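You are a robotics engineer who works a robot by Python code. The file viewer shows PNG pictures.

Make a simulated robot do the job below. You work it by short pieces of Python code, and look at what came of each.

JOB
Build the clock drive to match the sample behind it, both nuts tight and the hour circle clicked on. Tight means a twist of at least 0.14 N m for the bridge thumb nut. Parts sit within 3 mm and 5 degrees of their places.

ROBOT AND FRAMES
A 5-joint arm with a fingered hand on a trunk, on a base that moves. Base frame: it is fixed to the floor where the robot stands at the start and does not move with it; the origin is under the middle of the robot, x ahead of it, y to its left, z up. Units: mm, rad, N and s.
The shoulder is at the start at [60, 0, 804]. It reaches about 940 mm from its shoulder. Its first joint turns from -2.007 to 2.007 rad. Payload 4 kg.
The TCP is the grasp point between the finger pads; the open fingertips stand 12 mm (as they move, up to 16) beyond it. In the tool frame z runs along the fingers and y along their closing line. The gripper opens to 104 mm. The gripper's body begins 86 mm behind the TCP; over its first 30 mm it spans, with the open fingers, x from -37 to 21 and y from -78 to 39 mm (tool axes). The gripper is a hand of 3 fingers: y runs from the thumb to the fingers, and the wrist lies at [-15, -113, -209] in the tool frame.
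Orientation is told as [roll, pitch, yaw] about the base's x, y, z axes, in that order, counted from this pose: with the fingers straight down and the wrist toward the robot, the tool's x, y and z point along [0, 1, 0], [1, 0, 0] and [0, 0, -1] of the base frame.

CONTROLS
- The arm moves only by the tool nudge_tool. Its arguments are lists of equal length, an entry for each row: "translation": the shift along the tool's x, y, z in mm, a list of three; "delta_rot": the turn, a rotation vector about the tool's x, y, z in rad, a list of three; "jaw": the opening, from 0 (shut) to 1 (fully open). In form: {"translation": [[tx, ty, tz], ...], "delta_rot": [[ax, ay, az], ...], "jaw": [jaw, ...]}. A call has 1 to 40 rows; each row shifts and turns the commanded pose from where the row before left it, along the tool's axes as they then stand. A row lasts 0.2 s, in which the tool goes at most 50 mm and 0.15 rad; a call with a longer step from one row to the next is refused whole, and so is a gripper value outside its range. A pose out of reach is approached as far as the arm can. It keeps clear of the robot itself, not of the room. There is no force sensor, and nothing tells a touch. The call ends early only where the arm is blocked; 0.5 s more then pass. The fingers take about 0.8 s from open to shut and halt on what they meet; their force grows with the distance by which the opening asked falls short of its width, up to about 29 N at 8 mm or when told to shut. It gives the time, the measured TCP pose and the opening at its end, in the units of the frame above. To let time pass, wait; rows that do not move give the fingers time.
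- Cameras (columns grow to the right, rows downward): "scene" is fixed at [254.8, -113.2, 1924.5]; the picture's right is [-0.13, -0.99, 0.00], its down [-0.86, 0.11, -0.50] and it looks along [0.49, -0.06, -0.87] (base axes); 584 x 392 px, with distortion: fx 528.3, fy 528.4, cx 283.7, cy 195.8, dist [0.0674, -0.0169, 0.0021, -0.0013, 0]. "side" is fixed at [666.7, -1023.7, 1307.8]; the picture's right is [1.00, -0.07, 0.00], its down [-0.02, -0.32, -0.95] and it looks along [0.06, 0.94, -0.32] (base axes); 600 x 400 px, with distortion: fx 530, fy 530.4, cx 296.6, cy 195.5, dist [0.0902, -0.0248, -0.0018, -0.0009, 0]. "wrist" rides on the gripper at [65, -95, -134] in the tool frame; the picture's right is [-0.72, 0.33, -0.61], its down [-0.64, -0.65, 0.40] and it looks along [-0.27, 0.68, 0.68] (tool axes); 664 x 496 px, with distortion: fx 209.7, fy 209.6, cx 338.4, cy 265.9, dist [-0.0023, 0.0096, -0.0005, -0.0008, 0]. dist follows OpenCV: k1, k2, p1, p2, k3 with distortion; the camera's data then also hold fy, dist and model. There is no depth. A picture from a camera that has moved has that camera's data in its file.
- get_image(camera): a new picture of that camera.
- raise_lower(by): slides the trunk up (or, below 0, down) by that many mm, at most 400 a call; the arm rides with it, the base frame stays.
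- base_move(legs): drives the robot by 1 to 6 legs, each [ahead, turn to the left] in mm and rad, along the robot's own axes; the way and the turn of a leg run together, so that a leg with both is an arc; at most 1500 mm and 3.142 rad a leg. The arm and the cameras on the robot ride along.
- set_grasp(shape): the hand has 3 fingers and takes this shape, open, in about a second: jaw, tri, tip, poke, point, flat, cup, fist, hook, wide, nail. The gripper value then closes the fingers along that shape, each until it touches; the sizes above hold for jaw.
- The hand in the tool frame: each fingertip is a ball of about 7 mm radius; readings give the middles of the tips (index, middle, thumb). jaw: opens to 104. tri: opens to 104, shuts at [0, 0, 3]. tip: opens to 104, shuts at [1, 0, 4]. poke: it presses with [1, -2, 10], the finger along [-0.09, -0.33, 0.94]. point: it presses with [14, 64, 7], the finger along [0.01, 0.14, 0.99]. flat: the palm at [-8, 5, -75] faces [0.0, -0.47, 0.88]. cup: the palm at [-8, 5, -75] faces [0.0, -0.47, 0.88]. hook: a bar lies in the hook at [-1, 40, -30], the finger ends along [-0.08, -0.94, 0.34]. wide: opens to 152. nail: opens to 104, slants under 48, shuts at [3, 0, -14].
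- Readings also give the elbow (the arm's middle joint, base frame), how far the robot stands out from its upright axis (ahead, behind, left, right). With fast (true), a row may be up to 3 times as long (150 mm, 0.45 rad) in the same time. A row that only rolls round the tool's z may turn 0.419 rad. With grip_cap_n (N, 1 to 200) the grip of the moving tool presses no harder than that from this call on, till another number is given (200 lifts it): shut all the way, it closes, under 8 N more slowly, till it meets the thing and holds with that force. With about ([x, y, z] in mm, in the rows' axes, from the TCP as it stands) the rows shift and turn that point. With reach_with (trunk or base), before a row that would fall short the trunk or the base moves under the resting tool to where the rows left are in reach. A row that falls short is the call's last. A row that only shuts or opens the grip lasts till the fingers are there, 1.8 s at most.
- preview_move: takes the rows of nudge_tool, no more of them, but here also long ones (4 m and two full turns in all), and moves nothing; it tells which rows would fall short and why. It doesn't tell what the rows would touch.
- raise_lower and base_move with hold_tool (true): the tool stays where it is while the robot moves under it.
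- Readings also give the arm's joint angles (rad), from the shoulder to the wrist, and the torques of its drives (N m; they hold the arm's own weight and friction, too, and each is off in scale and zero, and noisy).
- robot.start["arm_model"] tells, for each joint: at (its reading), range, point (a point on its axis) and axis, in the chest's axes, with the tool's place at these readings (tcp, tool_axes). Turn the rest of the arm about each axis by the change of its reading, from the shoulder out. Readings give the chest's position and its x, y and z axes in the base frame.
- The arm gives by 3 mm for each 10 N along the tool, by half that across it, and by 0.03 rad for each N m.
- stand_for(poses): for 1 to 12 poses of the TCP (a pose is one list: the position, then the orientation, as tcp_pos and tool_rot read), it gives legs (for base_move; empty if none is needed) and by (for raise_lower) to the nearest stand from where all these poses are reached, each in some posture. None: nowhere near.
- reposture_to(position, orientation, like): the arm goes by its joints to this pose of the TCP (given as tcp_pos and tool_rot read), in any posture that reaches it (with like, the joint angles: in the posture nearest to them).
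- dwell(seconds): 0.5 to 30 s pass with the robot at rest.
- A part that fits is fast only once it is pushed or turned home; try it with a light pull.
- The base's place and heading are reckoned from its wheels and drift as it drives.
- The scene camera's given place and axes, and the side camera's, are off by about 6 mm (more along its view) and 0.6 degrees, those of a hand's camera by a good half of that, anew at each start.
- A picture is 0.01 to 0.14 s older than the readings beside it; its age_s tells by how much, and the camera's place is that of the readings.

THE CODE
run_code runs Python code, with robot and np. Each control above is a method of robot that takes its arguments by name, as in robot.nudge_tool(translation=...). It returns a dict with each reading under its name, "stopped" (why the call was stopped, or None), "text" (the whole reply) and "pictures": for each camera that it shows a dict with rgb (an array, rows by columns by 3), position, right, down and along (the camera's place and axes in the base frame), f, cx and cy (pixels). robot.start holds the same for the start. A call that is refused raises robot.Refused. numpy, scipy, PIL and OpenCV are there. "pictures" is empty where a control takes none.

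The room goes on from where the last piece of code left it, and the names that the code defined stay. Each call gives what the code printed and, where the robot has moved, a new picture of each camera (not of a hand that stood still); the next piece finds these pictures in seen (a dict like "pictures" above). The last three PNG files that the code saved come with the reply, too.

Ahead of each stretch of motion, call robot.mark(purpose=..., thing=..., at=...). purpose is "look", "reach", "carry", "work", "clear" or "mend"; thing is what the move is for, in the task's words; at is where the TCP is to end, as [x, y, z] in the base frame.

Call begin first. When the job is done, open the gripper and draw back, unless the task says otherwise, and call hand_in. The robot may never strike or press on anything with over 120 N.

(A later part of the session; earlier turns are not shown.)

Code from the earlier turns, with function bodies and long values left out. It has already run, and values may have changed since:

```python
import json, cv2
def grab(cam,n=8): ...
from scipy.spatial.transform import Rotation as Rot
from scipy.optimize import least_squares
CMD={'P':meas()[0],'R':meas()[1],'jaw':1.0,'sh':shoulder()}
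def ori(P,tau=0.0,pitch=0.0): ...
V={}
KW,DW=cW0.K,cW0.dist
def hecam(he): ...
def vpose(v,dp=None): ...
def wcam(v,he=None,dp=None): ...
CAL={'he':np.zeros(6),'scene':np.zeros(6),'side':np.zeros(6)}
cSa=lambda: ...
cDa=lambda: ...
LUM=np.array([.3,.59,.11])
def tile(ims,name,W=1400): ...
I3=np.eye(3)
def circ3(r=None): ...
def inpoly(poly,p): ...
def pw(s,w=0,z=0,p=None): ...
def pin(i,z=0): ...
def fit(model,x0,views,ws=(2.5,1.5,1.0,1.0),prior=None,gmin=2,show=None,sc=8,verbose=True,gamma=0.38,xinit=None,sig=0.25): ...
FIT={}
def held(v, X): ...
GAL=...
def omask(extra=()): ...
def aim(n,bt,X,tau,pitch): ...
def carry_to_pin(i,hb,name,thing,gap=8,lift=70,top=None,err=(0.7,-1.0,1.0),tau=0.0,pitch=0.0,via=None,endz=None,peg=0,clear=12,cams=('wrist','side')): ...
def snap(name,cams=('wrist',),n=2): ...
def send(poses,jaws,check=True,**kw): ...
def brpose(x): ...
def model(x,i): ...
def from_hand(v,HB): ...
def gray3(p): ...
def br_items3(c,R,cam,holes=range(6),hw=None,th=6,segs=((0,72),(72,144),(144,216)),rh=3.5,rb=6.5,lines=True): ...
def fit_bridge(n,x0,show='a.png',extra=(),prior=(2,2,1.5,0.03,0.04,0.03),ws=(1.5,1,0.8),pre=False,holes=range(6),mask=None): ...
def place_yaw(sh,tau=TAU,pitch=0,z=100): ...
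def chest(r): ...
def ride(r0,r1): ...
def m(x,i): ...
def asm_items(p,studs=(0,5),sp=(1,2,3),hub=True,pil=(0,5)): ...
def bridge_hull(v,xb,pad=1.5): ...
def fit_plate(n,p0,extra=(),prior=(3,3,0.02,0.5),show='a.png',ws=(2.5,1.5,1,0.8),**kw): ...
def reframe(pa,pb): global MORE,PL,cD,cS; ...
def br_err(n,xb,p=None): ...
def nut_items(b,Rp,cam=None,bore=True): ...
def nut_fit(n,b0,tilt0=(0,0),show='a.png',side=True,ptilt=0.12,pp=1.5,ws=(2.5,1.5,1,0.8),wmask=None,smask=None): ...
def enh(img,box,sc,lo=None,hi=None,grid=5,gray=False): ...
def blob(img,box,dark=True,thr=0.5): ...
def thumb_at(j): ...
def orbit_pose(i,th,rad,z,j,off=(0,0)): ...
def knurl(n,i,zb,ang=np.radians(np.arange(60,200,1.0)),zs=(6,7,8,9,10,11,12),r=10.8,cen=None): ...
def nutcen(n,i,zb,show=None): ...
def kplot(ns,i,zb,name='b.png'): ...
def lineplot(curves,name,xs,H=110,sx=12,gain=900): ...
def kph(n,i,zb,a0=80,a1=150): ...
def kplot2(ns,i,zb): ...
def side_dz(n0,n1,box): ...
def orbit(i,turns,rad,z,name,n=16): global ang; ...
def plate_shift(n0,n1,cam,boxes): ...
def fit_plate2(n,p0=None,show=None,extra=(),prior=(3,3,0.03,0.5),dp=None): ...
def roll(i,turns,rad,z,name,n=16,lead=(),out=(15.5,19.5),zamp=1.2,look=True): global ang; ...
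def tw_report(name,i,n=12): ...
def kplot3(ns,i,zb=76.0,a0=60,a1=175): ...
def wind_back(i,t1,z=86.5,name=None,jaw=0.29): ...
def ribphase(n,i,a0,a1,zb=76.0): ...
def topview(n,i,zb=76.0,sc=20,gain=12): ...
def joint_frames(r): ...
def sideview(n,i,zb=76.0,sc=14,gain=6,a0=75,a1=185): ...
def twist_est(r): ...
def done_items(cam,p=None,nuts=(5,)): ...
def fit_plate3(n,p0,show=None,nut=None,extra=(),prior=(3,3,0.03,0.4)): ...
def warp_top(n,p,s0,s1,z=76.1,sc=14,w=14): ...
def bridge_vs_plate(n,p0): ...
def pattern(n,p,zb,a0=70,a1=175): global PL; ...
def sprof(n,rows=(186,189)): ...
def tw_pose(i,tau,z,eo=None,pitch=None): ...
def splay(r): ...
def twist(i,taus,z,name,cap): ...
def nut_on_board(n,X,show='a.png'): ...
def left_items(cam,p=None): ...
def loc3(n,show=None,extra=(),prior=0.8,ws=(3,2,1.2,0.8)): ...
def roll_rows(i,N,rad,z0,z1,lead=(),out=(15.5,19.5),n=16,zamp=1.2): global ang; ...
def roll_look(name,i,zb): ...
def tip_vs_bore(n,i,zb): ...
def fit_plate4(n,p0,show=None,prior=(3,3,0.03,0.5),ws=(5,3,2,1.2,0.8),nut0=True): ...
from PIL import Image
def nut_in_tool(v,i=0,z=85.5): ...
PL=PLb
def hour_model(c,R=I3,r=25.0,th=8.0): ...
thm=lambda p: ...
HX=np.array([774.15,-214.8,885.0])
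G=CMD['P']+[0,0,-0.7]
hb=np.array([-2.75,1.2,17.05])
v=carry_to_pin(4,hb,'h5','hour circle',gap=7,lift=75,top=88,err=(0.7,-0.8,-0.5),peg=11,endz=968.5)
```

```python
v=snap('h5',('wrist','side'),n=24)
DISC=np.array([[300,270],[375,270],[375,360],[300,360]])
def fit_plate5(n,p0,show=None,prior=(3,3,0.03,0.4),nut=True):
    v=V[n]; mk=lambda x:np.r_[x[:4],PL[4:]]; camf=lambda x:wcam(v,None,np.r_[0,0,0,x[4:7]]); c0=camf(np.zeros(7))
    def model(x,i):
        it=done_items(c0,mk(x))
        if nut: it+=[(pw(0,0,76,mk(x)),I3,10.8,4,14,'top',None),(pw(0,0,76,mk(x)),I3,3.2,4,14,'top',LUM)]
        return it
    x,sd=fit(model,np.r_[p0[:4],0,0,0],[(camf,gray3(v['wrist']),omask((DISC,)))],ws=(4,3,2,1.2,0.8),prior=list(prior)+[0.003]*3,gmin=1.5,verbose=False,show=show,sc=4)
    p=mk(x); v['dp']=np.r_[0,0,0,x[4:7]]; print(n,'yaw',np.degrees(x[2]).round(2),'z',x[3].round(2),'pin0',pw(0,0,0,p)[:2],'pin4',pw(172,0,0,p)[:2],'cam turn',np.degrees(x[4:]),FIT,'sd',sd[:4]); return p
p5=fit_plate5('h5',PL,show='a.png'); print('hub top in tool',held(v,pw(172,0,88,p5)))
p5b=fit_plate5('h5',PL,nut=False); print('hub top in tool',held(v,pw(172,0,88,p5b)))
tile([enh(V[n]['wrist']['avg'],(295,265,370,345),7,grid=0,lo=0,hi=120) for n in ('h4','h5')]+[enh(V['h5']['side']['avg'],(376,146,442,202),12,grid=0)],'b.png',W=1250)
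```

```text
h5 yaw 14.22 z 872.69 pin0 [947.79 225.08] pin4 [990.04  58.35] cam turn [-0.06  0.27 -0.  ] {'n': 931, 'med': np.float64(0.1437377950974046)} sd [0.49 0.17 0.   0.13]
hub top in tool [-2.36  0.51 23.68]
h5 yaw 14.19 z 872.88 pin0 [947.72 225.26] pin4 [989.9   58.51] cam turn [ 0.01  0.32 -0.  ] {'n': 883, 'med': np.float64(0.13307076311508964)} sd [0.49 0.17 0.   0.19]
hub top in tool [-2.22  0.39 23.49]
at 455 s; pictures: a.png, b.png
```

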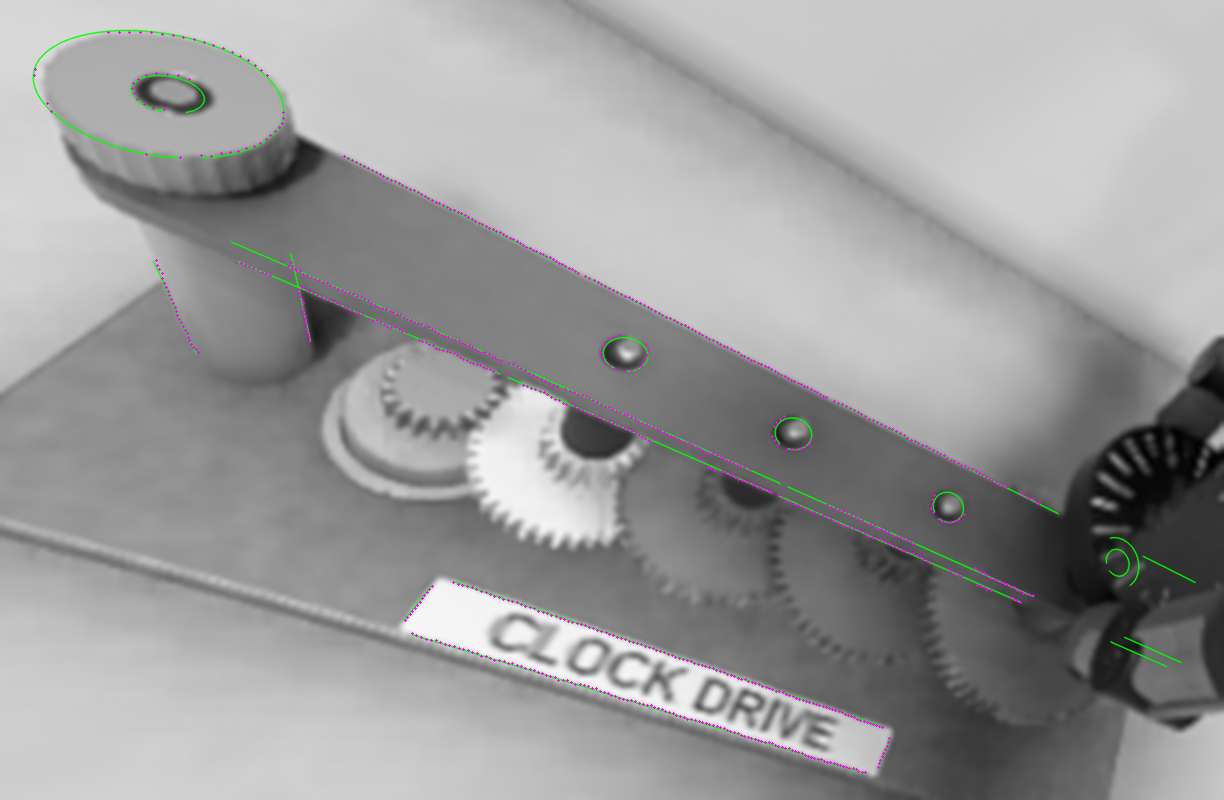

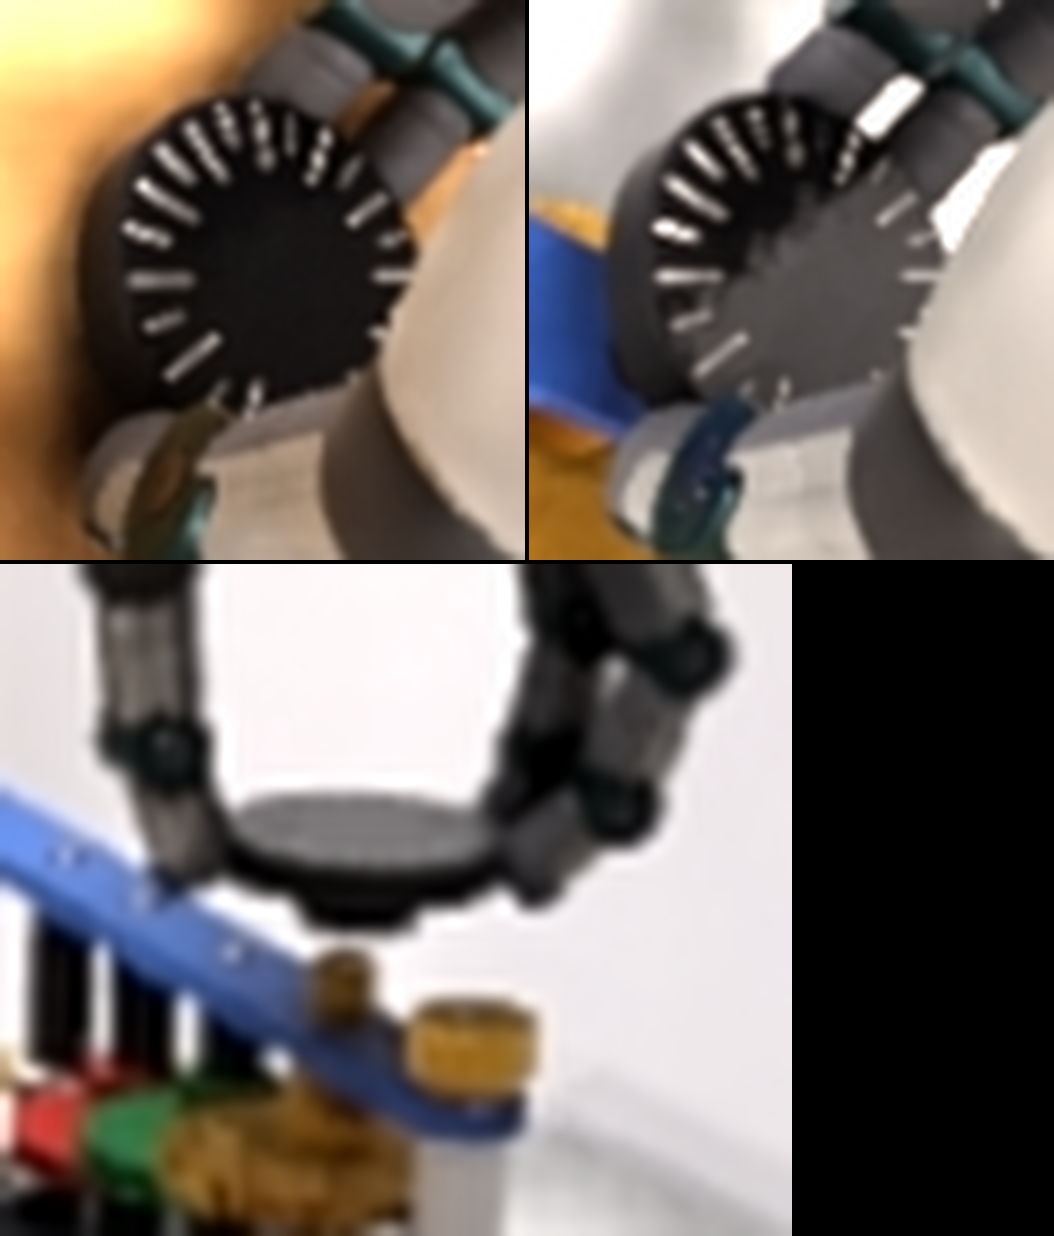

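```python
from scipy.ndimage import gaussian_filter
from scipy.special import erf
def tick_img(cam,c,Rm,phi,par,box,ss=3,blur=0.65):
    x0,y0,x1,y1=box; xs=(np.arange((x1-x0)*ss)+0.5)/ss-0.5+x0; ys=(np.arange((y1-y0)*ss)+0.5)/ss-0.5+y0
    key=(box,ss)
    if key not in RAYC:
        g=np.stack(np.meshgrid(xs,ys),-1).reshape(-1,1,2); u=cv2.undistortPoints(g.astype(np.float64),KW,DW).reshape(-1,2); RAYC[key]=np.c_[u,np.ones(len(u))]
    d=RAYC[key]@cam.R; nrm=Rm[:,2]; t=((c-cam.C)@nrm)/(d@nrm); q=(cam.C+d*t[:,None]-c)@Rm
    r=np.hypot(q[:,0],q[:,1]); a=np.arctan2(q[:,1],q[:,0])-phi; k=np.round(a/np.radians(15)); lat=(a-k*np.radians(15))*r
    rin=np.where(k%2==0,par[0],par[1]); S=lambda z:0.5*(1+erf(z/0.3))
    im=S(0.45-np.abs(lat))*S(r-rin)*S(par[2]-r)
    im=gaussian_filter(im.reshape(len(ys),len(xs)),blur*ss); sh=(y1-y0,ss,x1-x0,ss)
    return im.reshape(sh).mean((1,3)),r.reshape(sh).mean((1,3))
RAYC={}
def tick_fit(n,c0,phi0,par,free_par=False,prior=(3,3,0.4,0.02,0.02),show=None,mask=None):
    v=V[n]; hcm=hecam(CAL['he']); g=gray3(v['wrist']); g=g[...,0] if g.ndim==3 else g
    q=hcm.proj(c0); box=(int(q[0])-30,int(q[1])-32,int(q[0])+30,int(q[1])+32); I=g[box[1]:box[3],box[0]:box[2]].astype(float)
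    yy,xx=np.mgrid[box[1]:box[3],box[0]:box[2]]; _,rr=tick_img(hcm,c0,I3,phi0,par,box)
    m=(rr<23.6)&(rr>10)&mask(np.c_[xx.ravel(),yy.ravel()].astype(float)).reshape(xx.shape); mf=m.astype(float)
    hp=lambda A:(A-gaussian_filter(A*mf,2.0)/np.maximum(gaussian_filter(mf,2.0),1e-3))
    Ih=hp(I); amp=np.sqrt(gaussian_filter(Ih**2*mf,4)/np.maximum(gaussian_filter(mf,4),1e-3)); Ih=Ih/(amp+0.3*np.median(amp[m]))
    def mod(x):
        A,_=tick_img(hcm,x[:3],Rot.from_rotvec([x[3],x[4],0]).as_matrix(),x[5],x[7:10] if free_par else par,box); A=hp(A); return A/np.sqrt((A[m]**2).mean())
    x0=np.r_[c0,0,0,phi0,0.6,par]
    def res(x): return np.r_[((mod(x)*x[6]-Ih)[m])/0.7,(x[:5]-x0[:5])/np.array(prior),(x[7:]-x0[7:])/2]
    best=min([(np.sum(res(np.r_[x0[:5],p,x0[6:]])**2),p) for p in phi0+np.radians(np.arange(-15,15,1.5))]); xi=x0.copy(); xi[5]=best[1]
    s=least_squares(res,xi,x_scale=[1,1,1,.03,.03,.03,.3,1,1,1],diff_step=None); x=s.x; sd=np.sqrt(np.diag(np.linalg.pinv(s.jac.T@s.jac)))
    print(n,'c',x[:3],'tilt',np.degrees(x[3:5]),'phi',np.degrees(x[5]).round(1),'gain',x[6].round(2),'par',x[7:],'sd',sd[:3],np.degrees(sd[3:5]))
    if show is not None: show.append(np.repeat(cv2.resize(np.clip(128+60*np.hstack([Ih*mf,mod(x)*mf*x[6]]),0,255).astype(np.uint8),None,fx=5,fy=5,interpolation=cv2.INTER_CUBIC)[...,None],3,2))
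    return x
ims=[]
m1=lambda p:~inpoly(np.array([[296,340],[312,333],[340,318],[360,330],[340,375],[296,365]])+[0,-1],p)
x1=tick_fit('h1',held(V['h1'],np.array([774.276,-215.096,884.7])),0.0,[14,17.5,23],True,prior=(3,3,0.3,0.005,0.005),show=ims,mask=m1)
PAR=x1[7:]
m4=lambda p:~inpoly(np.array([[296,326],[312,321],[322,319],[335,317],[346,313],[350,297],[356,285],[380,280],[380,375],[296,365]]),p)
for n in ['h3','h4','h5']:
    xx=tick_fit(n,np.array([-2.7,1.2,0.6]),x1[5],PAR,False,prior=(3,3,0.4,0.03,0.03),show=ims,mask=m4)
tile(ims,'a.png',W=1250)
```

```text
h1 c [-4.13  1.88 39.91] tilt [-0.31 -0.14] phi -7.6 gain 0.59 par [14.51 17.58 23.22] sd [0.12 0.18 0.3 ] [0.23 0.24]
h3 c [-3.22  2.65  0.6 ] tilt [-0.63 -0.09] phi -7.4 gain 0.58 par [14.51 17.58 23.22] sd [0.18 0.3  0.36] [0.37 0.53]
h4 c [-3.39  2.7   0.62] tilt [-0.32  0.03] phi -7.9 gain 0.59 par [14.51 17.58 23.22] sd [0.18 0.3  0.36] [0.36 0.51]
h5 c [-3.23  2.78  0.58] tilt [-0.42  0.67] phi -7.6 gain 0.57 par [14.51 17.58 23.22] sd [0.18 0.3  0.37] [0.37 0.52]
at 455 s; pictures: a.png
```

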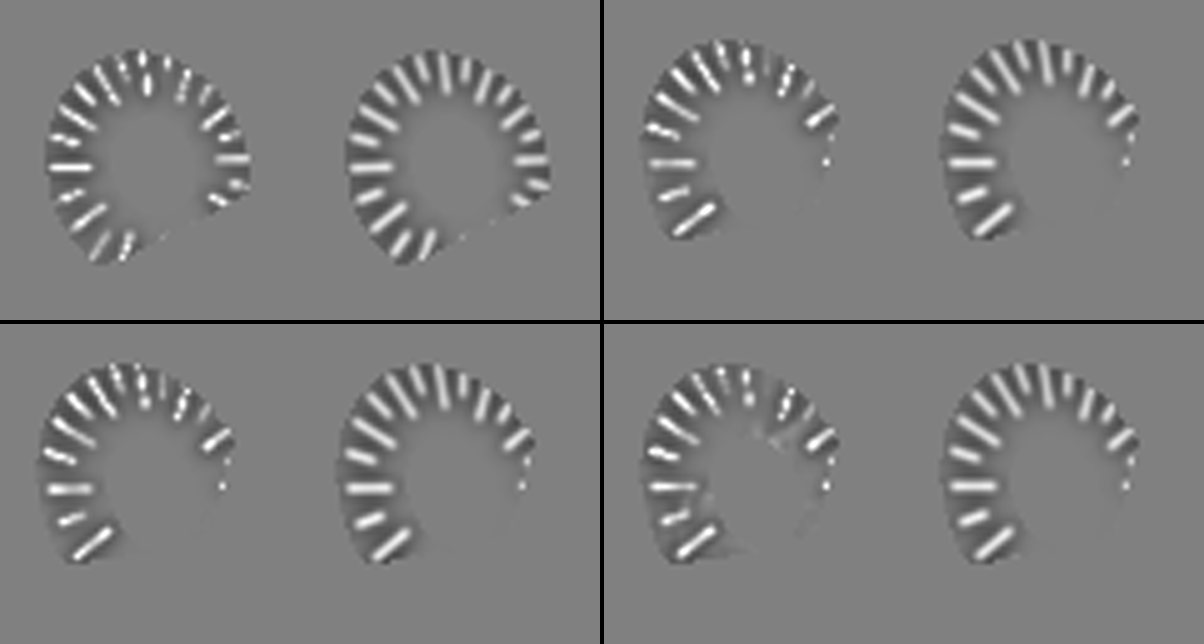

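```python
v=V['h5']; P,R=vpose(v); PL=np.r_[p5[:3],PL[3:]]
cd=cDa(); rt=cd.R[0]; hz=np.array([rt[0],rt[1],0]); 
los=pin(4,90)-cd.C; side=np.cross(los,[0,0,1.]); side/=np.linalg.norm(side); print(side)
D0=P+R@np.array([-2.9,2.3,0.3]); B0=pw(172,0,88,p5); N0=pw(216,0,90,p5)
up=np.array([0,0,1.])
def model(x,i):
    D=D0+x[0]*side+x[1]*up; B=B0+x[2]*side+x[3]*up; N=N0+x[5]*side+x[6]*up
    return [(D,I3,x[4],-16.4,-9.5,'botnear+sides',LUM),(D,I3,25,-8,0,'topfar',LUM,lambda p,n,A,Z,X3:np.abs((X3-D)@side)<20),
            (B,I3,6,-3,0,'topfar+sideR',LUM),(B,I3,6,-5,0,'sideL',None),(N,I3,10.8,-10,0,'topfar+sideR',LUM)]
x,sd=fit(model,[0,0,0,0,10,0,0],[(cd,v['side'],None)],ws=(1.5,1,0.8),prior=[3,3,3,3,2,3,3],show='a.png',sc=24,gmin=1.5)
print('disc-hub sideways',(D0-B0)@side+x[0]-x[2],'via nut',(D0-B0)@side+x[0]-x[5],'model',(D0-B0)@side,'height top-hubtop',D0[2]-B0[2]+x[1]-x[3],D0[2]-B0[2]+x[1]-x[6])
```

```text
[ 0.96 -0.28  0.  ]
Traceback (most recent call last):
  File "code194", line 11, in <module>
    x,sd=fit(model,[0,0,0,0,10,0,0],[(cd,v['side'],None)],ws=(1.5,1,0.8),prior=[3,3,3,3,2,3,3],show='a.png',sc=24,gmin=1.5)
         ~~~^^^^^^^^^^^^^^^^^^^^^^^^^^^^^^^^^^^^^^^^^^^^^^^^^^^^^^^^^^^^^^^^^^^^^^^^^^^^^^^^^^^^^^^^^^^^^^^^^^^^^^^^^^^^^^^
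  File "code30", line 13, in fit
    s,g,ok=find_edges(vw_[1],p,n,w,m[6]); ok&=g>gmin
           ~~~~~~~~~~^^^^^^^^^^^^^^^^^^^
  File "code17", line 35, in find_edges
    s=np.arange(-w-1,w+1.01,0.125); pr=prof(img,p,n,s)
                                       ~~~~^^^^^^^^^^^
  File "code17", line 32, in prof
    return cv2.remap(img,xy[...,0].astype(np.float32),xy[...,1].astype(np.float32),cv2.INTER_CUBIC,borderMode=cv2.BORDER_REPLICATE).reshape(len(p),len(s),-1)
           ~~~~~~~~~^^^^^^^^^^^^^^^^^^^^^^^^^^^^^^^^^^^^^^^^^^^^^^^^^^^^^^^^^^^^^^^^^^^^^^^^^^^^^^^^^^^^^^^^^^^^^^^^^^^^^^^^^^^^^^^
cv2.error: OpenCV(4.12.0) :-1: error: (-5:Bad argument) in function 'remap'
> Overload resolution failed:
>  - src is not a numpy array, neither a scalar
>  - Expected Ptr<cv::UMat> for argument 'src'
at 455 s; pictures: none, as the robot has not moved
```

```python
x,sd=fit(model,[0,0,0,0,10,0,0],[(cd,gray3(v['side']),None)],ws=(1.5,1,0.8),prior=[3,3,3,3,2,3,3],show='a.png',sc=24,gmin=1.5)
print('disc-hub sideways',(D0-B0)@side+x[0]-x[2],'via nut',(D0-B0)@side+x[0]-x[5],'model',(D0-B0)@side,'height top-hubtop',D0[2]-B0[2]+x[1]-x[3],D0[2]-B0[2]+x[1]-x[6],'model',D0[2]-B0[2])
```

```text
fit [-0.765, -0.005, -0.057, -1.369, 11.578, 0.252, -0.162] sd [0.373, 0.182, 0.449, 0.361, 0.38, 0.324, 0.251] n 72 med 0.08
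disc-hub sideways 1.2178643156638373 via nut 0.9092562878866207 model 1.9258454431040681 height top-hubtop 24.737051896338702 23.530717068058376 model 23.373190977484114
at 455 s; pictures: a.png
```

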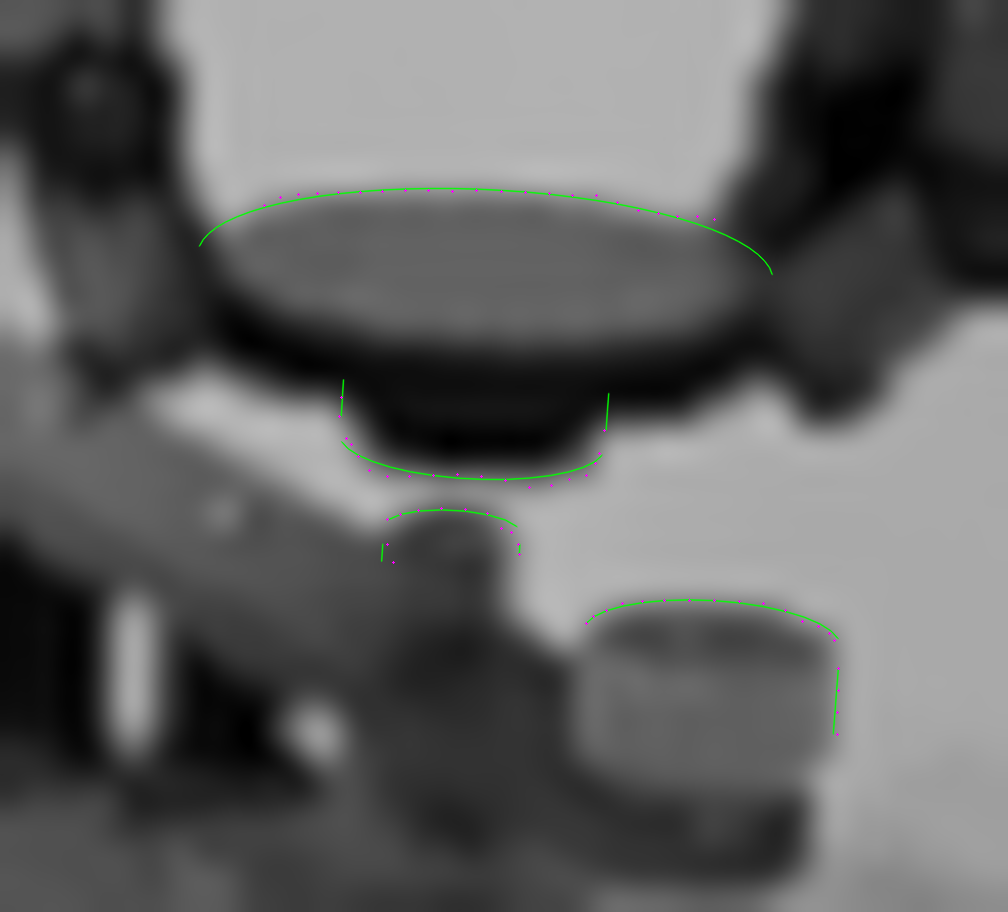

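```python
hb=np.array([-2.8,1.9,16.8]); 
robot.mark(purpose='carry',thing='hour circle',at=[988,61,969])
G=aim('h5',hb,pw(172,0,89.6,p5),0.0,0.0); print(G,CMD['P'])
r=send([(G+[0,0,2],ori(G)),(G,ori(G))],[0,0],check=False)
v=snap('h6',('wrist','side'),n=16); p6=fit_plate5('h6',p5); print('hub top in tool',held(v,pw(172,0,88,p6))-hb, v['r']['joint torques'])
```

```text
[986.62  62.39 979.19] [988.02  62.02 984.47]
t 456.2 tcp [987.2  59.9 979. ] err [ 0.58 -2.49 -0.19] rot err(deg) [-0.11  0.06  0.11] w 42.4 stop None
h6 yaw 14.18 z 872.48 pin0 [946.82 224.87] pin4 [988.95  58.11] cam turn [ 0.08  0.24 -0.01] {'n': 923, 'med': np.float64(0.12908593711917518)} sd [0.49 0.16 0.   0.13]
hub top in tool [ 0.54 -0.16  2.1 ] [-0.07, -22.42, 0.28, -6.94, -0.05, -0.8, 0.02]
at 456 s; pictures: scene, wrist, side
```

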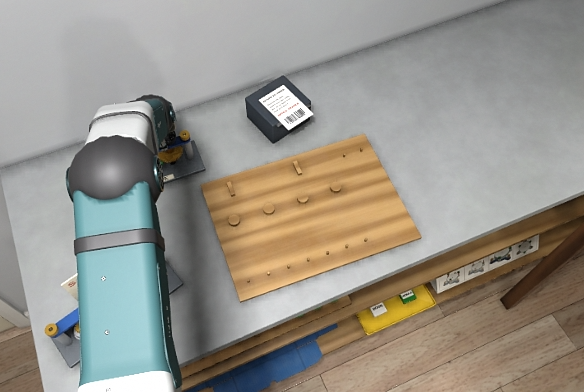

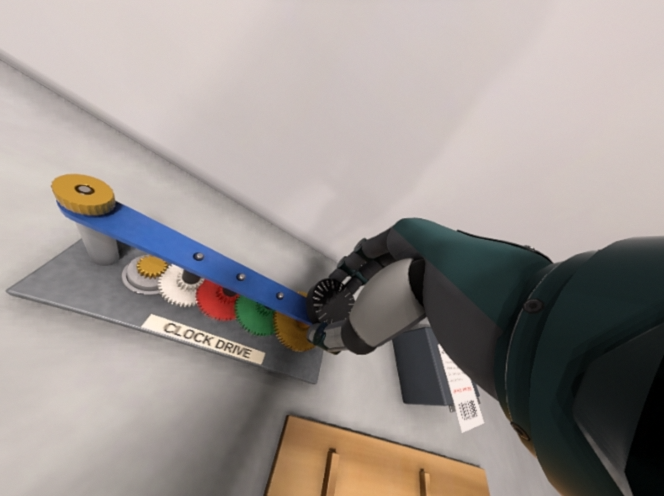

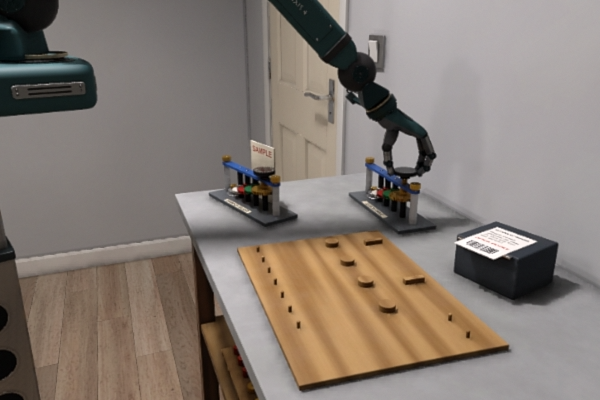

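```python
def hour_report(n,cams=('wrist','side'),N=12):
    v=snap(n,cams,n=N); p=fit_plate5(n,p6); x=tick_fit(n,np.array([-3.0,2.4,0.4]),np.radians(-7.6),PAR,False,prior=(3,3,0.4,0.05,0.05),mask=m4)
    print('  hub top in tool - hb',held(v,pw(172,0,88,p))-hb,'torques',v['r']['joint torques'],v['r']['fingertips'],'err',vpose(v)[0]-CMD['P']); return v,p,x
robot.mark(purpose='work',thing='hour circle',at=[987,61,968])
G=CMD['P']+[0,0.5,0]
r=send([(G+[0,0,-2],ori(G)),(G+[0,0,-4],ori(G)),(G+[0,0,-6],ori(G))],[0,0,0],check=False)
v,p7,x7=hour_report('h7')
```

```text
t 456.9 tcp [988.7  61.3 976.7] err [ 2.08 -1.59  3.51] rot err(deg) [-0.34  0.11  0.27] w 42.4 stop None
h7 yaw 14.14 z 872.37 pin0 [947.97 224.83] pin4 [990.    58.04] cam turn [-0.05  0.28  0.01] {'n': 931, 'med': np.float64(0.12404401749037483)} sd [0.49 0.16 0.   0.13]
h7 c [-3.5   3.27  0.18] tilt [-0.22 -1.92] phi -8.3 gain 0.56 par [14.51 17.58 23.22] sd [0.18 0.31 0.37] [0.39 0.59]
  hub top in tool - hb [-0.8  -0.52 -0.78] torques [-0.03, -17.1, 0.39, -4.31, -0.04, -0.06, -0.01] [[6.8, 29.3, 4.2], [-11.6, 29.7, 3.8], [-0.3, -27.5, 2.6]] err [ 1.89 -1.31  3.2 ]
at 457 s; pictures: scene, wrist, side
```

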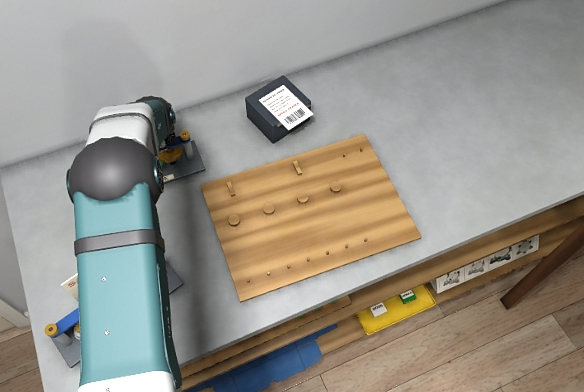

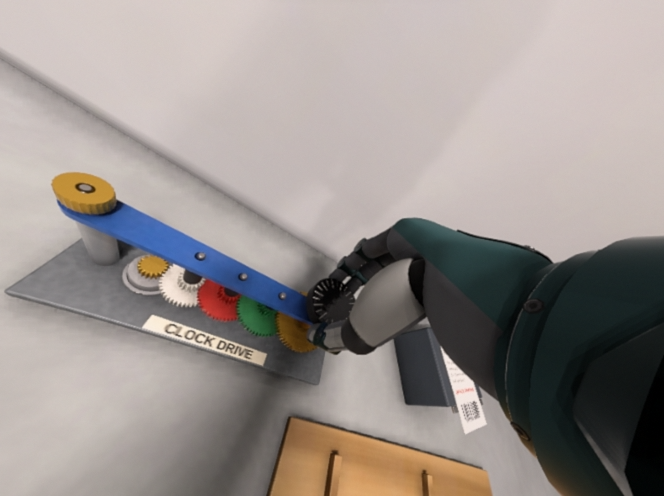

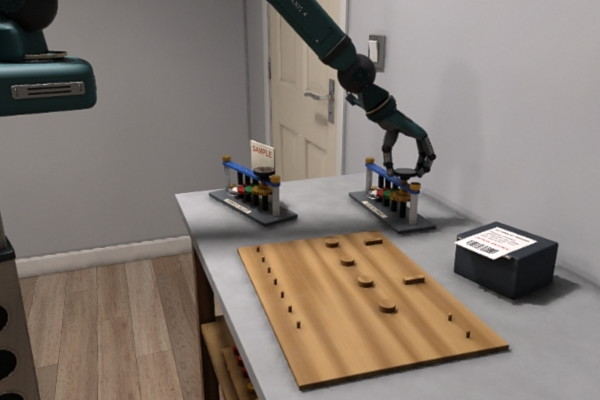

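```python
def side_fit(n,p,dt,show=None):
    v=V[n]; P,R=vpose(v); D0=P+R@np.array(dt); N0=pw(216,0,90,p); B0=pw(172,0,88,p)
    def model(x,i):
        D=D0+x[0]*side+x[1]*up; N=N0+x[2]*side+x[3]*up; Rd=Rot.from_rotvec(np.cross(up,side)*x[4]).as_matrix()
        return [(D,Rd,11.5,-16.4,-9.5,'sideR',LUM),(D,Rd,25,-8,0,'topfar',LUM,lambda p,n,A,Z,X3:np.abs((X3-D)@side)<19),
                (D,Rd,25,-8,0,'botnear',LUM,lambda p,n,A,Z,X3:(np.abs((X3-D)@side)>14)&(np.abs((X3-D)@side)<21)),(N,I3,10.8,-10,0,'topfar+sideR',LUM)]
    x,sd=fit(model,[0,0,0,0,0],[(cd,gray3(v['side']),None)],ws=(1.5,1,0.8),prior=[3,3,3,3,0.05],show=show,sc=14,gmin=1.5)
    print(n,'disc-hub sideways via nut',(D0-B0)@side+x[0]-x[2],'model',(D0-B0)@side,'top over plate',D0[2]-B0[2]+88+x[1]-x[3],'model',D0[2]-B0[2]+88,'tilt',np.degrees(x[4]))
V['h7']['side']=grab('side',30)
GAL.clear()
side_fit('h5',p5,[-2.9,2.0,0.3],True); side_fit('h6',p6,[-2.9,2.0,0.3],True); side_fit('h7',p7,[-2.9,2.0,0.3],True)
tile(GAL,'a.png',W=1900)
tile([enh(V[n]['side']['avg'],(386,160,426,196),16,grid=0) for n in ('h5','h6','h7')],'b.png',W=1950)
```

```text
fit [-0.398, -0.109, 0.252, -0.162, 0.004] sd [0.664, 0.194, 0.324, 0.251, 0.016] n 50 med 0.1
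h5 disc-hub sideways via nut 0.990221900069401 model 1.6400294738720478 top over plate 111.42790935438613 model 111.3743412976803 tilt 0.21267222975451128
fit [-0.047, 0.863, 1.231, 0.226, -0.007] sd [0.711, 0.192, 0.324, 0.25, 0.017] n 48 med 0.06
h6 disc-hub sideways via nut -0.7773295883745228 model 0.5008830518684583 top over plate 107.23548974278188 model 106.59907928059454 tilt -0.4287984538366145
fit [-0.69, 0.983, 0.212, 0.282, -0.003] sd [0.573, 0.184, 0.325, 0.252, 0.014] n 51 med 0.09
h7 disc-hub sideways via nut -0.5285896931315499 model 0.3730364320406708 top over plate 104.42795241974679 model 103.72654227724468 tilt -0.17850198717921031
at 457 s; pictures: a.png, b.png
```

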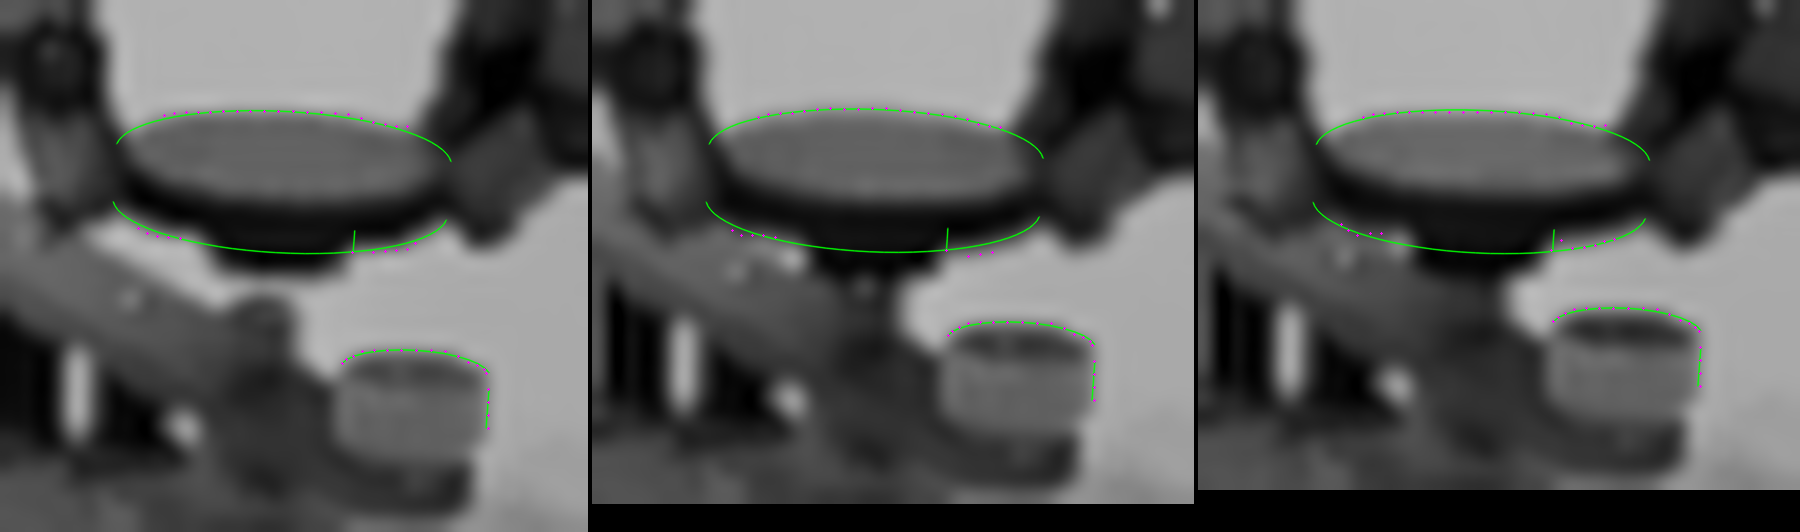

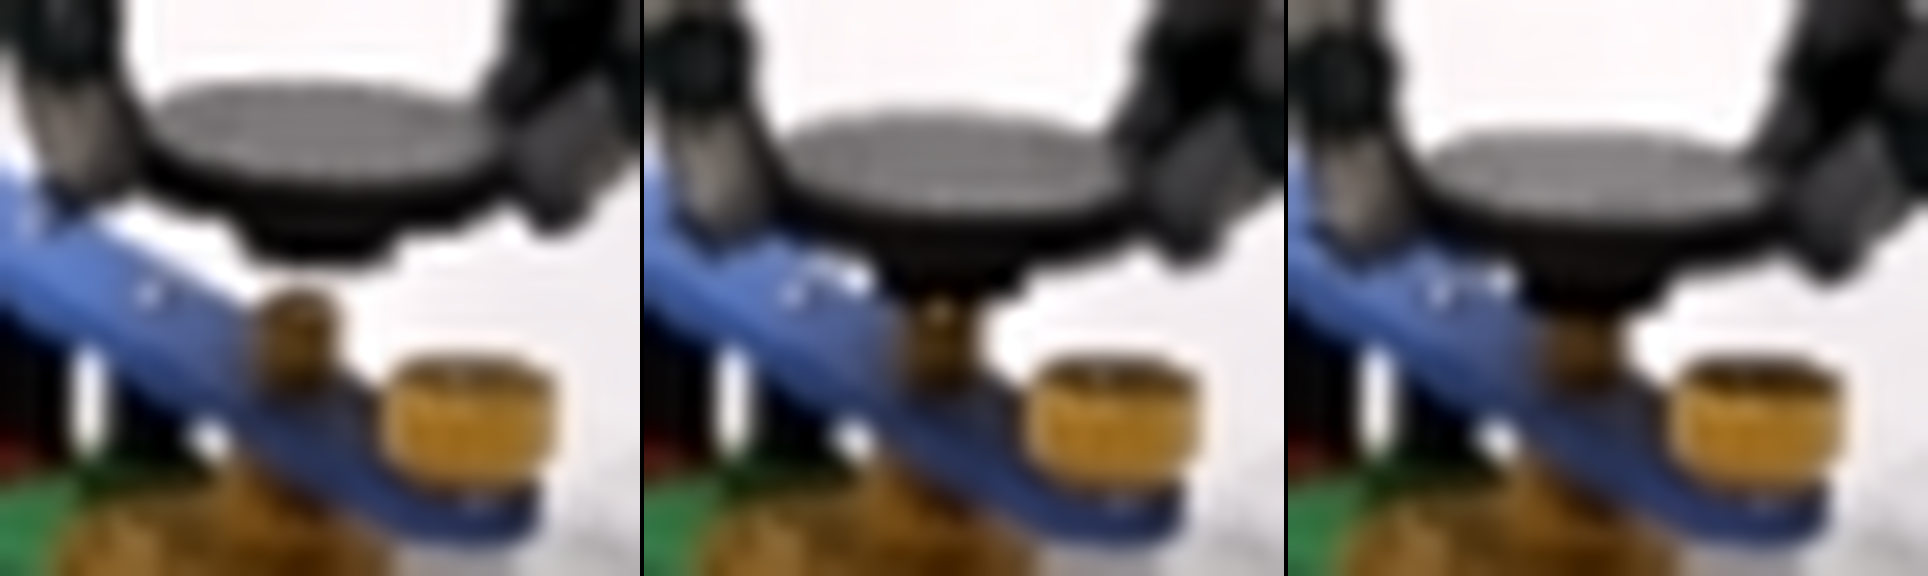

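```python
G=CMD['P'].copy()
r=send([(G+d,ori(G+d)) for d in np.array([[-0.2,-0.3,1.6],[-0.4,-1.2,1.8],[-0.5,-1.4,1.0]])],[0,0,0],check=False)
v,p8,x8=hour_report('h8')
```

```text
t 457.8 tcp [987.1  61.  975.2] err [ 0.98 -0.49  1.01] rot err(deg) [-0.11  0.06  0.16] w 42.4 stop None
h8 yaw 14.03 z 871.97 pin0 [947.52 225.05] pin4 [989.22  58.18] cam turn [0.04 0.27 0.01] {'n': 944, 'med': np.float64(0.13482909370095086)} sd [0.49 0.15 0.   0.14]
h8 c [-3.21  2.9   0.42] tilt [-0.39 -0.24] phi -6.2 gain 0.56 par [14.51 17.58 23.22] sd [0.18 0.3  0.37] [0.38 0.55]
  hub top in tool - hb [-0.01  0.37 -2.99] torques [-0.12, -21.4, 0.34, -6.53, -0.03, -0.43, 0.03] [[6.1, 28.7, 4.3], [-11.6, 29.7, 3.8], [1.7, -28.0, 2.7]] err [ 0.79 -0.58 -0.4 ]
at 458 s; pictures: scene, wrist, side
```

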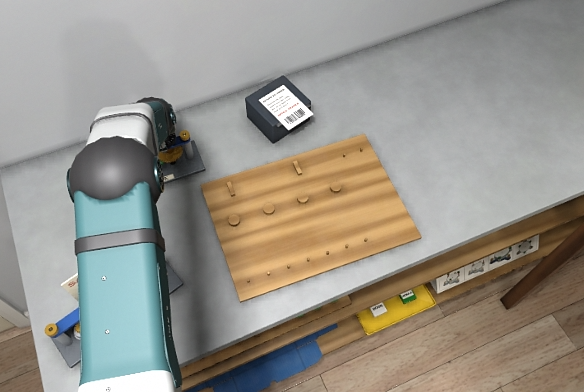

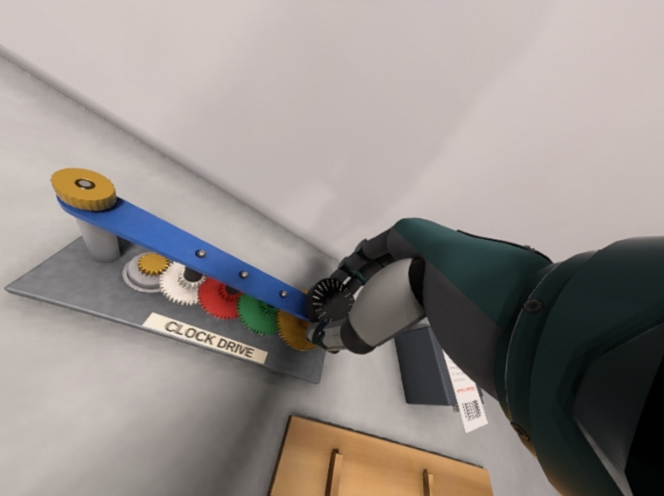

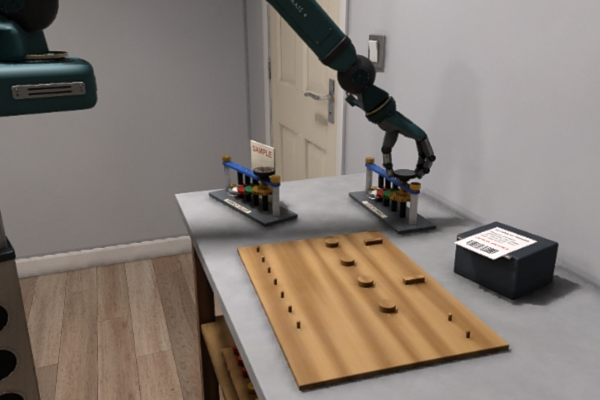

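```python
G=CMD['P'].copy()
r=send([(G+d,ori(G+d)) for d in np.array([[0,0,-2.0],[-0.2,0,-4.5],[-0.5,0,-7.0]])],[0,0,0],check=False,grip_cap_n=20)
v,p9,x9=hour_report('h9'); side_fit('h9',p9,[-2.9,2.0,0.3])
```

```text
t 458.7 tcp [986.   60.8 970. ] err [ 0.38 -0.69  2.81] rot err(deg) [-0.23 -0.    0.16] w 41.0 stop None
h9 yaw 14.1 z 872.03 pin0 [947.24 224.5 ] pin4 [989.13  57.68] cam turn [0.04 0.25 0.  ] {'n': 977, 'med': np.float64(0.12780190785812895)} sd [0.49 0.14 0.   0.12]
h9 c [-3.15  3.1   0.35] tilt [-1.28  0.77] phi -7.8 gain 0.56 par [14.51 17.58 23.22] sd [0.18 0.3  0.37] [0.38 0.54]
  hub top in tool - hb [ 0.5   0.52 -8.23] torques [1.09, -18.91, 0.35, -4.05, -0.06, 0.2, -0.11] [[7.1, 29.4, 3.5], [-11.6, 29.7, 3.8], [1.1, -26.9, 3.3]] err [ 1.03 -1.59  1.4 ]
fit [0.183, 1.741, 1.251, 0.123, -0.017] sd [0.589, 0.178, 0.32, 0.274, 0.014] n 50 med 0.08
h9 disc-hub sideways via nut -1.2910309063499719 model -0.22244828737663294 top over plate 97.88580865945943 model 96.26745607698649 tilt -0.9538184621078122
at 459 s; pictures: scene, wrist, side
```

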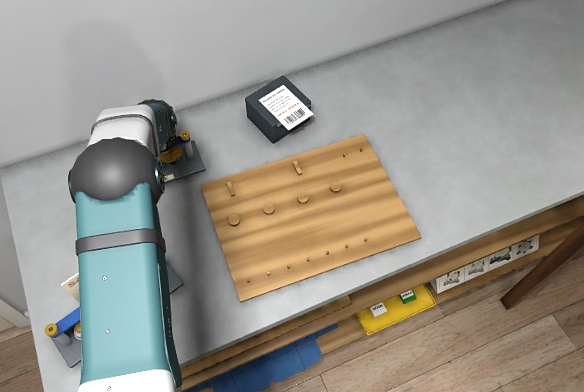

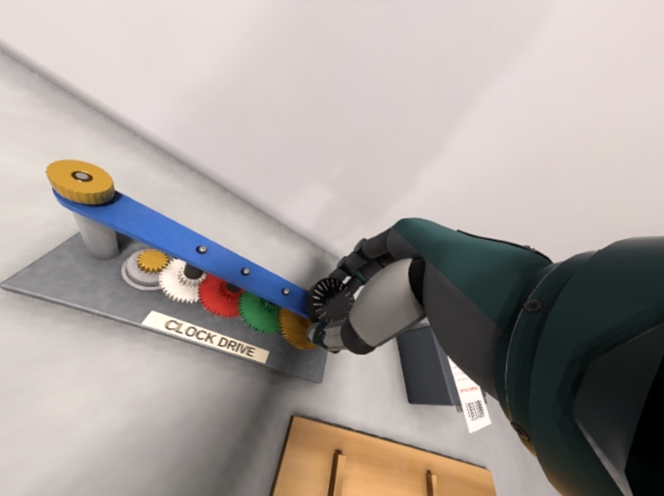

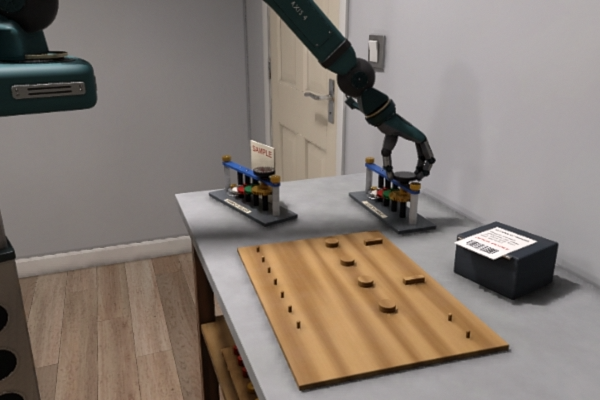

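```python
G=CMD['P'].copy()
r=send([(G+d,ori(G+d)) for d in np.array([[-0.2,0.2,-2.0],[-0.5,0.4,-4.0]])],[0,0],check=False)
v,p10,x10=hour_report('h10'); side_fit('h10',p10,[-2.9,2.0,0.3])
```

```text
t 459.3 tcp [987.   59.8 967.2] err [ 1.88 -2.09  4.01] rot err(deg) [-0.57  0.11  0.19] w 41.1 stop None
h10 yaw 14.07 z 871.9 pin0 [947.3  225.09] pin4 [989.12  58.25] cam turn [0.01 0.31 0.01] {'n': 986, 'med': np.float64(0.12759616885556643)} sd [0.49 0.14 0.   0.12]
h10 c [-3.54  3.46  0.29] tilt [-0.39  0.3 ] phi -7.6 gain 0.55 par [14.51 17.58 23.22] sd [0.18 0.31 0.37] [0.39 0.56]
  hub top in tool - hb [  0.33   0.06 -10.05] torques [-0.24, -15.13, 0.19, -2.81, -0.05, 0.63, -0.04] [[7.1, 29.4, 3.5], [-11.2, 29.1, 4.1], [1.1, -26.9, 3.3]] err [ 1.95 -1.24  3.45]
fit [-0.246, 2.584, 1.501, -0.201, -0.016] sd [0.595, 0.182, 0.329, 0.284, 0.015] n 50 med 0.07
h10 disc-hub sideways via nut -1.5965229324566679 model 0.1506473887976546 top over plate 97.22994803123308 model 94.44431549410581 tilt -0.8887483182309399
at 459 s; pictures: scene, wrist, side
```

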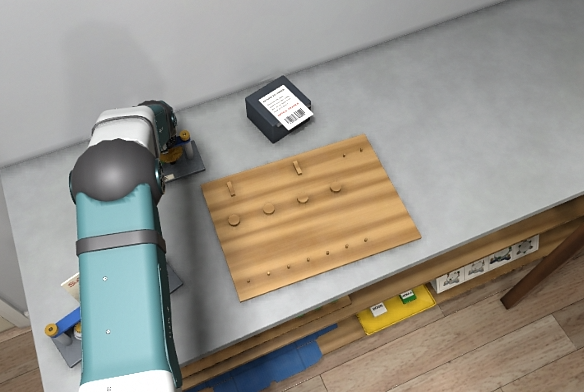

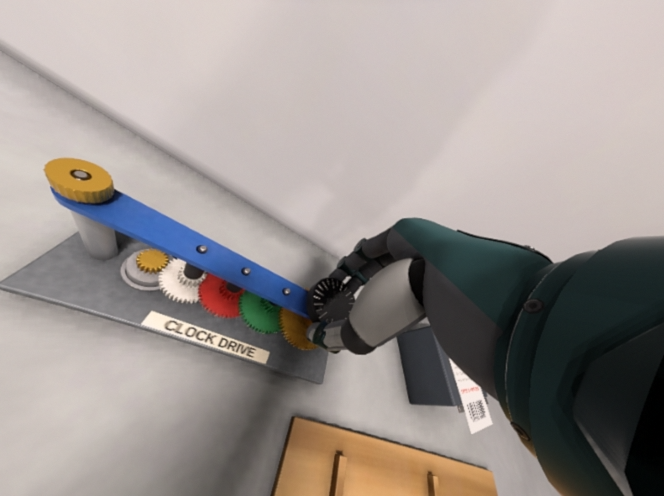

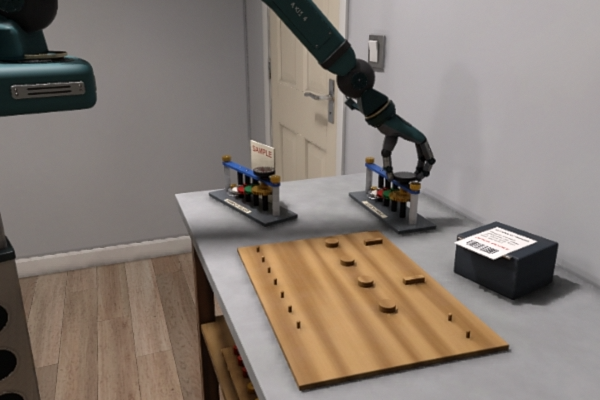

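```python
def disc_top(n,p,x):
    v=V[n]; ax=held(v,pw(172,0,88,p)); hcm=hecam(CAL['he']); d=x[:3]-hcm.C; d/=d[2]; t=((ax[:2]-x[:2])@d[:2])/(d[:2]@d[:2]); q=x[:3]+t*d
    print('  disc top in tool',q,'miss',q[:2]-ax[:2],'over plate %.2f'%(88+ax[2]-q[2]))
for n,p,x in [('h8',p8,x8),('h9',p9,x9),('h10',p10,x10)]: disc_top(n,p,x)
G=CMD['P'].copy()
r=send([(G+d,ori(G+d)) for d in np.array([[-0.3,0,-1.7],[-0.6,0,-3.4]])],[0,0],check=False)
v,p11,x11=hour_report('h11'); disc_top('h11',p11,x11); GAL.clear(); side_fit('h10',p10,[-2.9,2.0,-1.8],True); side_fit('h11',p11,[-2.9,2.0,-2.5],True); tile(GAL,'a.png')
```

```text
disc top in tool [-2.8   2.28 -0.41] miss [0.01 0.01] over plate 102.23
  disc top in tool [-2.58  2.24 -0.81] miss [-0.28 -0.18] over plate 97.38
  disc top in tool [-2.52  1.92 -1.77] miss [-0.05 -0.04] over plate 96.51
t 459.9 tcp [986.8  60.1 966.7] err [ 2.28 -1.79  6.91] rot err(deg) [-0.69  0.17  0.13] w 41.4 stop None
h11 yaw 14.1 z 872.15 pin0 [947.49 224.68] pin4 [989.4   57.86] cam turn [-0.06  0.22  0.01] {'n': 1000, 'med': np.float64(0.13867681936645254)} sd [0.49 0.14 0.   0.12]
h11 c [-3.67  3.76 -0.02] tilt [-0.4  -0.02] phi -7.7 gain 0.54 par [14.51 17.58 23.22] sd [0.19 0.31 0.37] [0.4 0.6]
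  hub top in tool - hb [  0.03   0.23 -10.37] torques [-0.31, -11.76, 0.32, -0.58, -0.04, 1.29, -0.09] [[7.1, 29.4, 3.5], [-11.5, 30.1, 3.3], [1.1, -26.9, 3.3]] err [ 2.63 -1.34  6.77]
  disc top in tool [-2.64  2.21 -2.07] miss [0.13 0.08] over plate 96.50
fit [-0.237, 0.486, 1.501, -0.201, -0.016] sd [0.595, 0.182, 0.329, 0.284, 0.015] n 50 med 0.07
h10 disc-hub sideways via nut -1.5938993239138008 model 0.14470928111677736 top over plate 97.23150049276109 model 96.5442939507061 tilt -0.8979844795234216
fit [-0.286, -0.098, 1.094, -0.327, -0.017] sd [0.594, 0.183, 0.325, 0.28, 0.014] n 50 med 0.08
h11 disc-hub sideways via nut -1.5187782115140105 model -0.13916298751527215 top over plate 97.15742923428704 model 96.92862478113216 tilt -0.9996439727283009
at 460 s; pictures: scene, wrist, side, a.png
```

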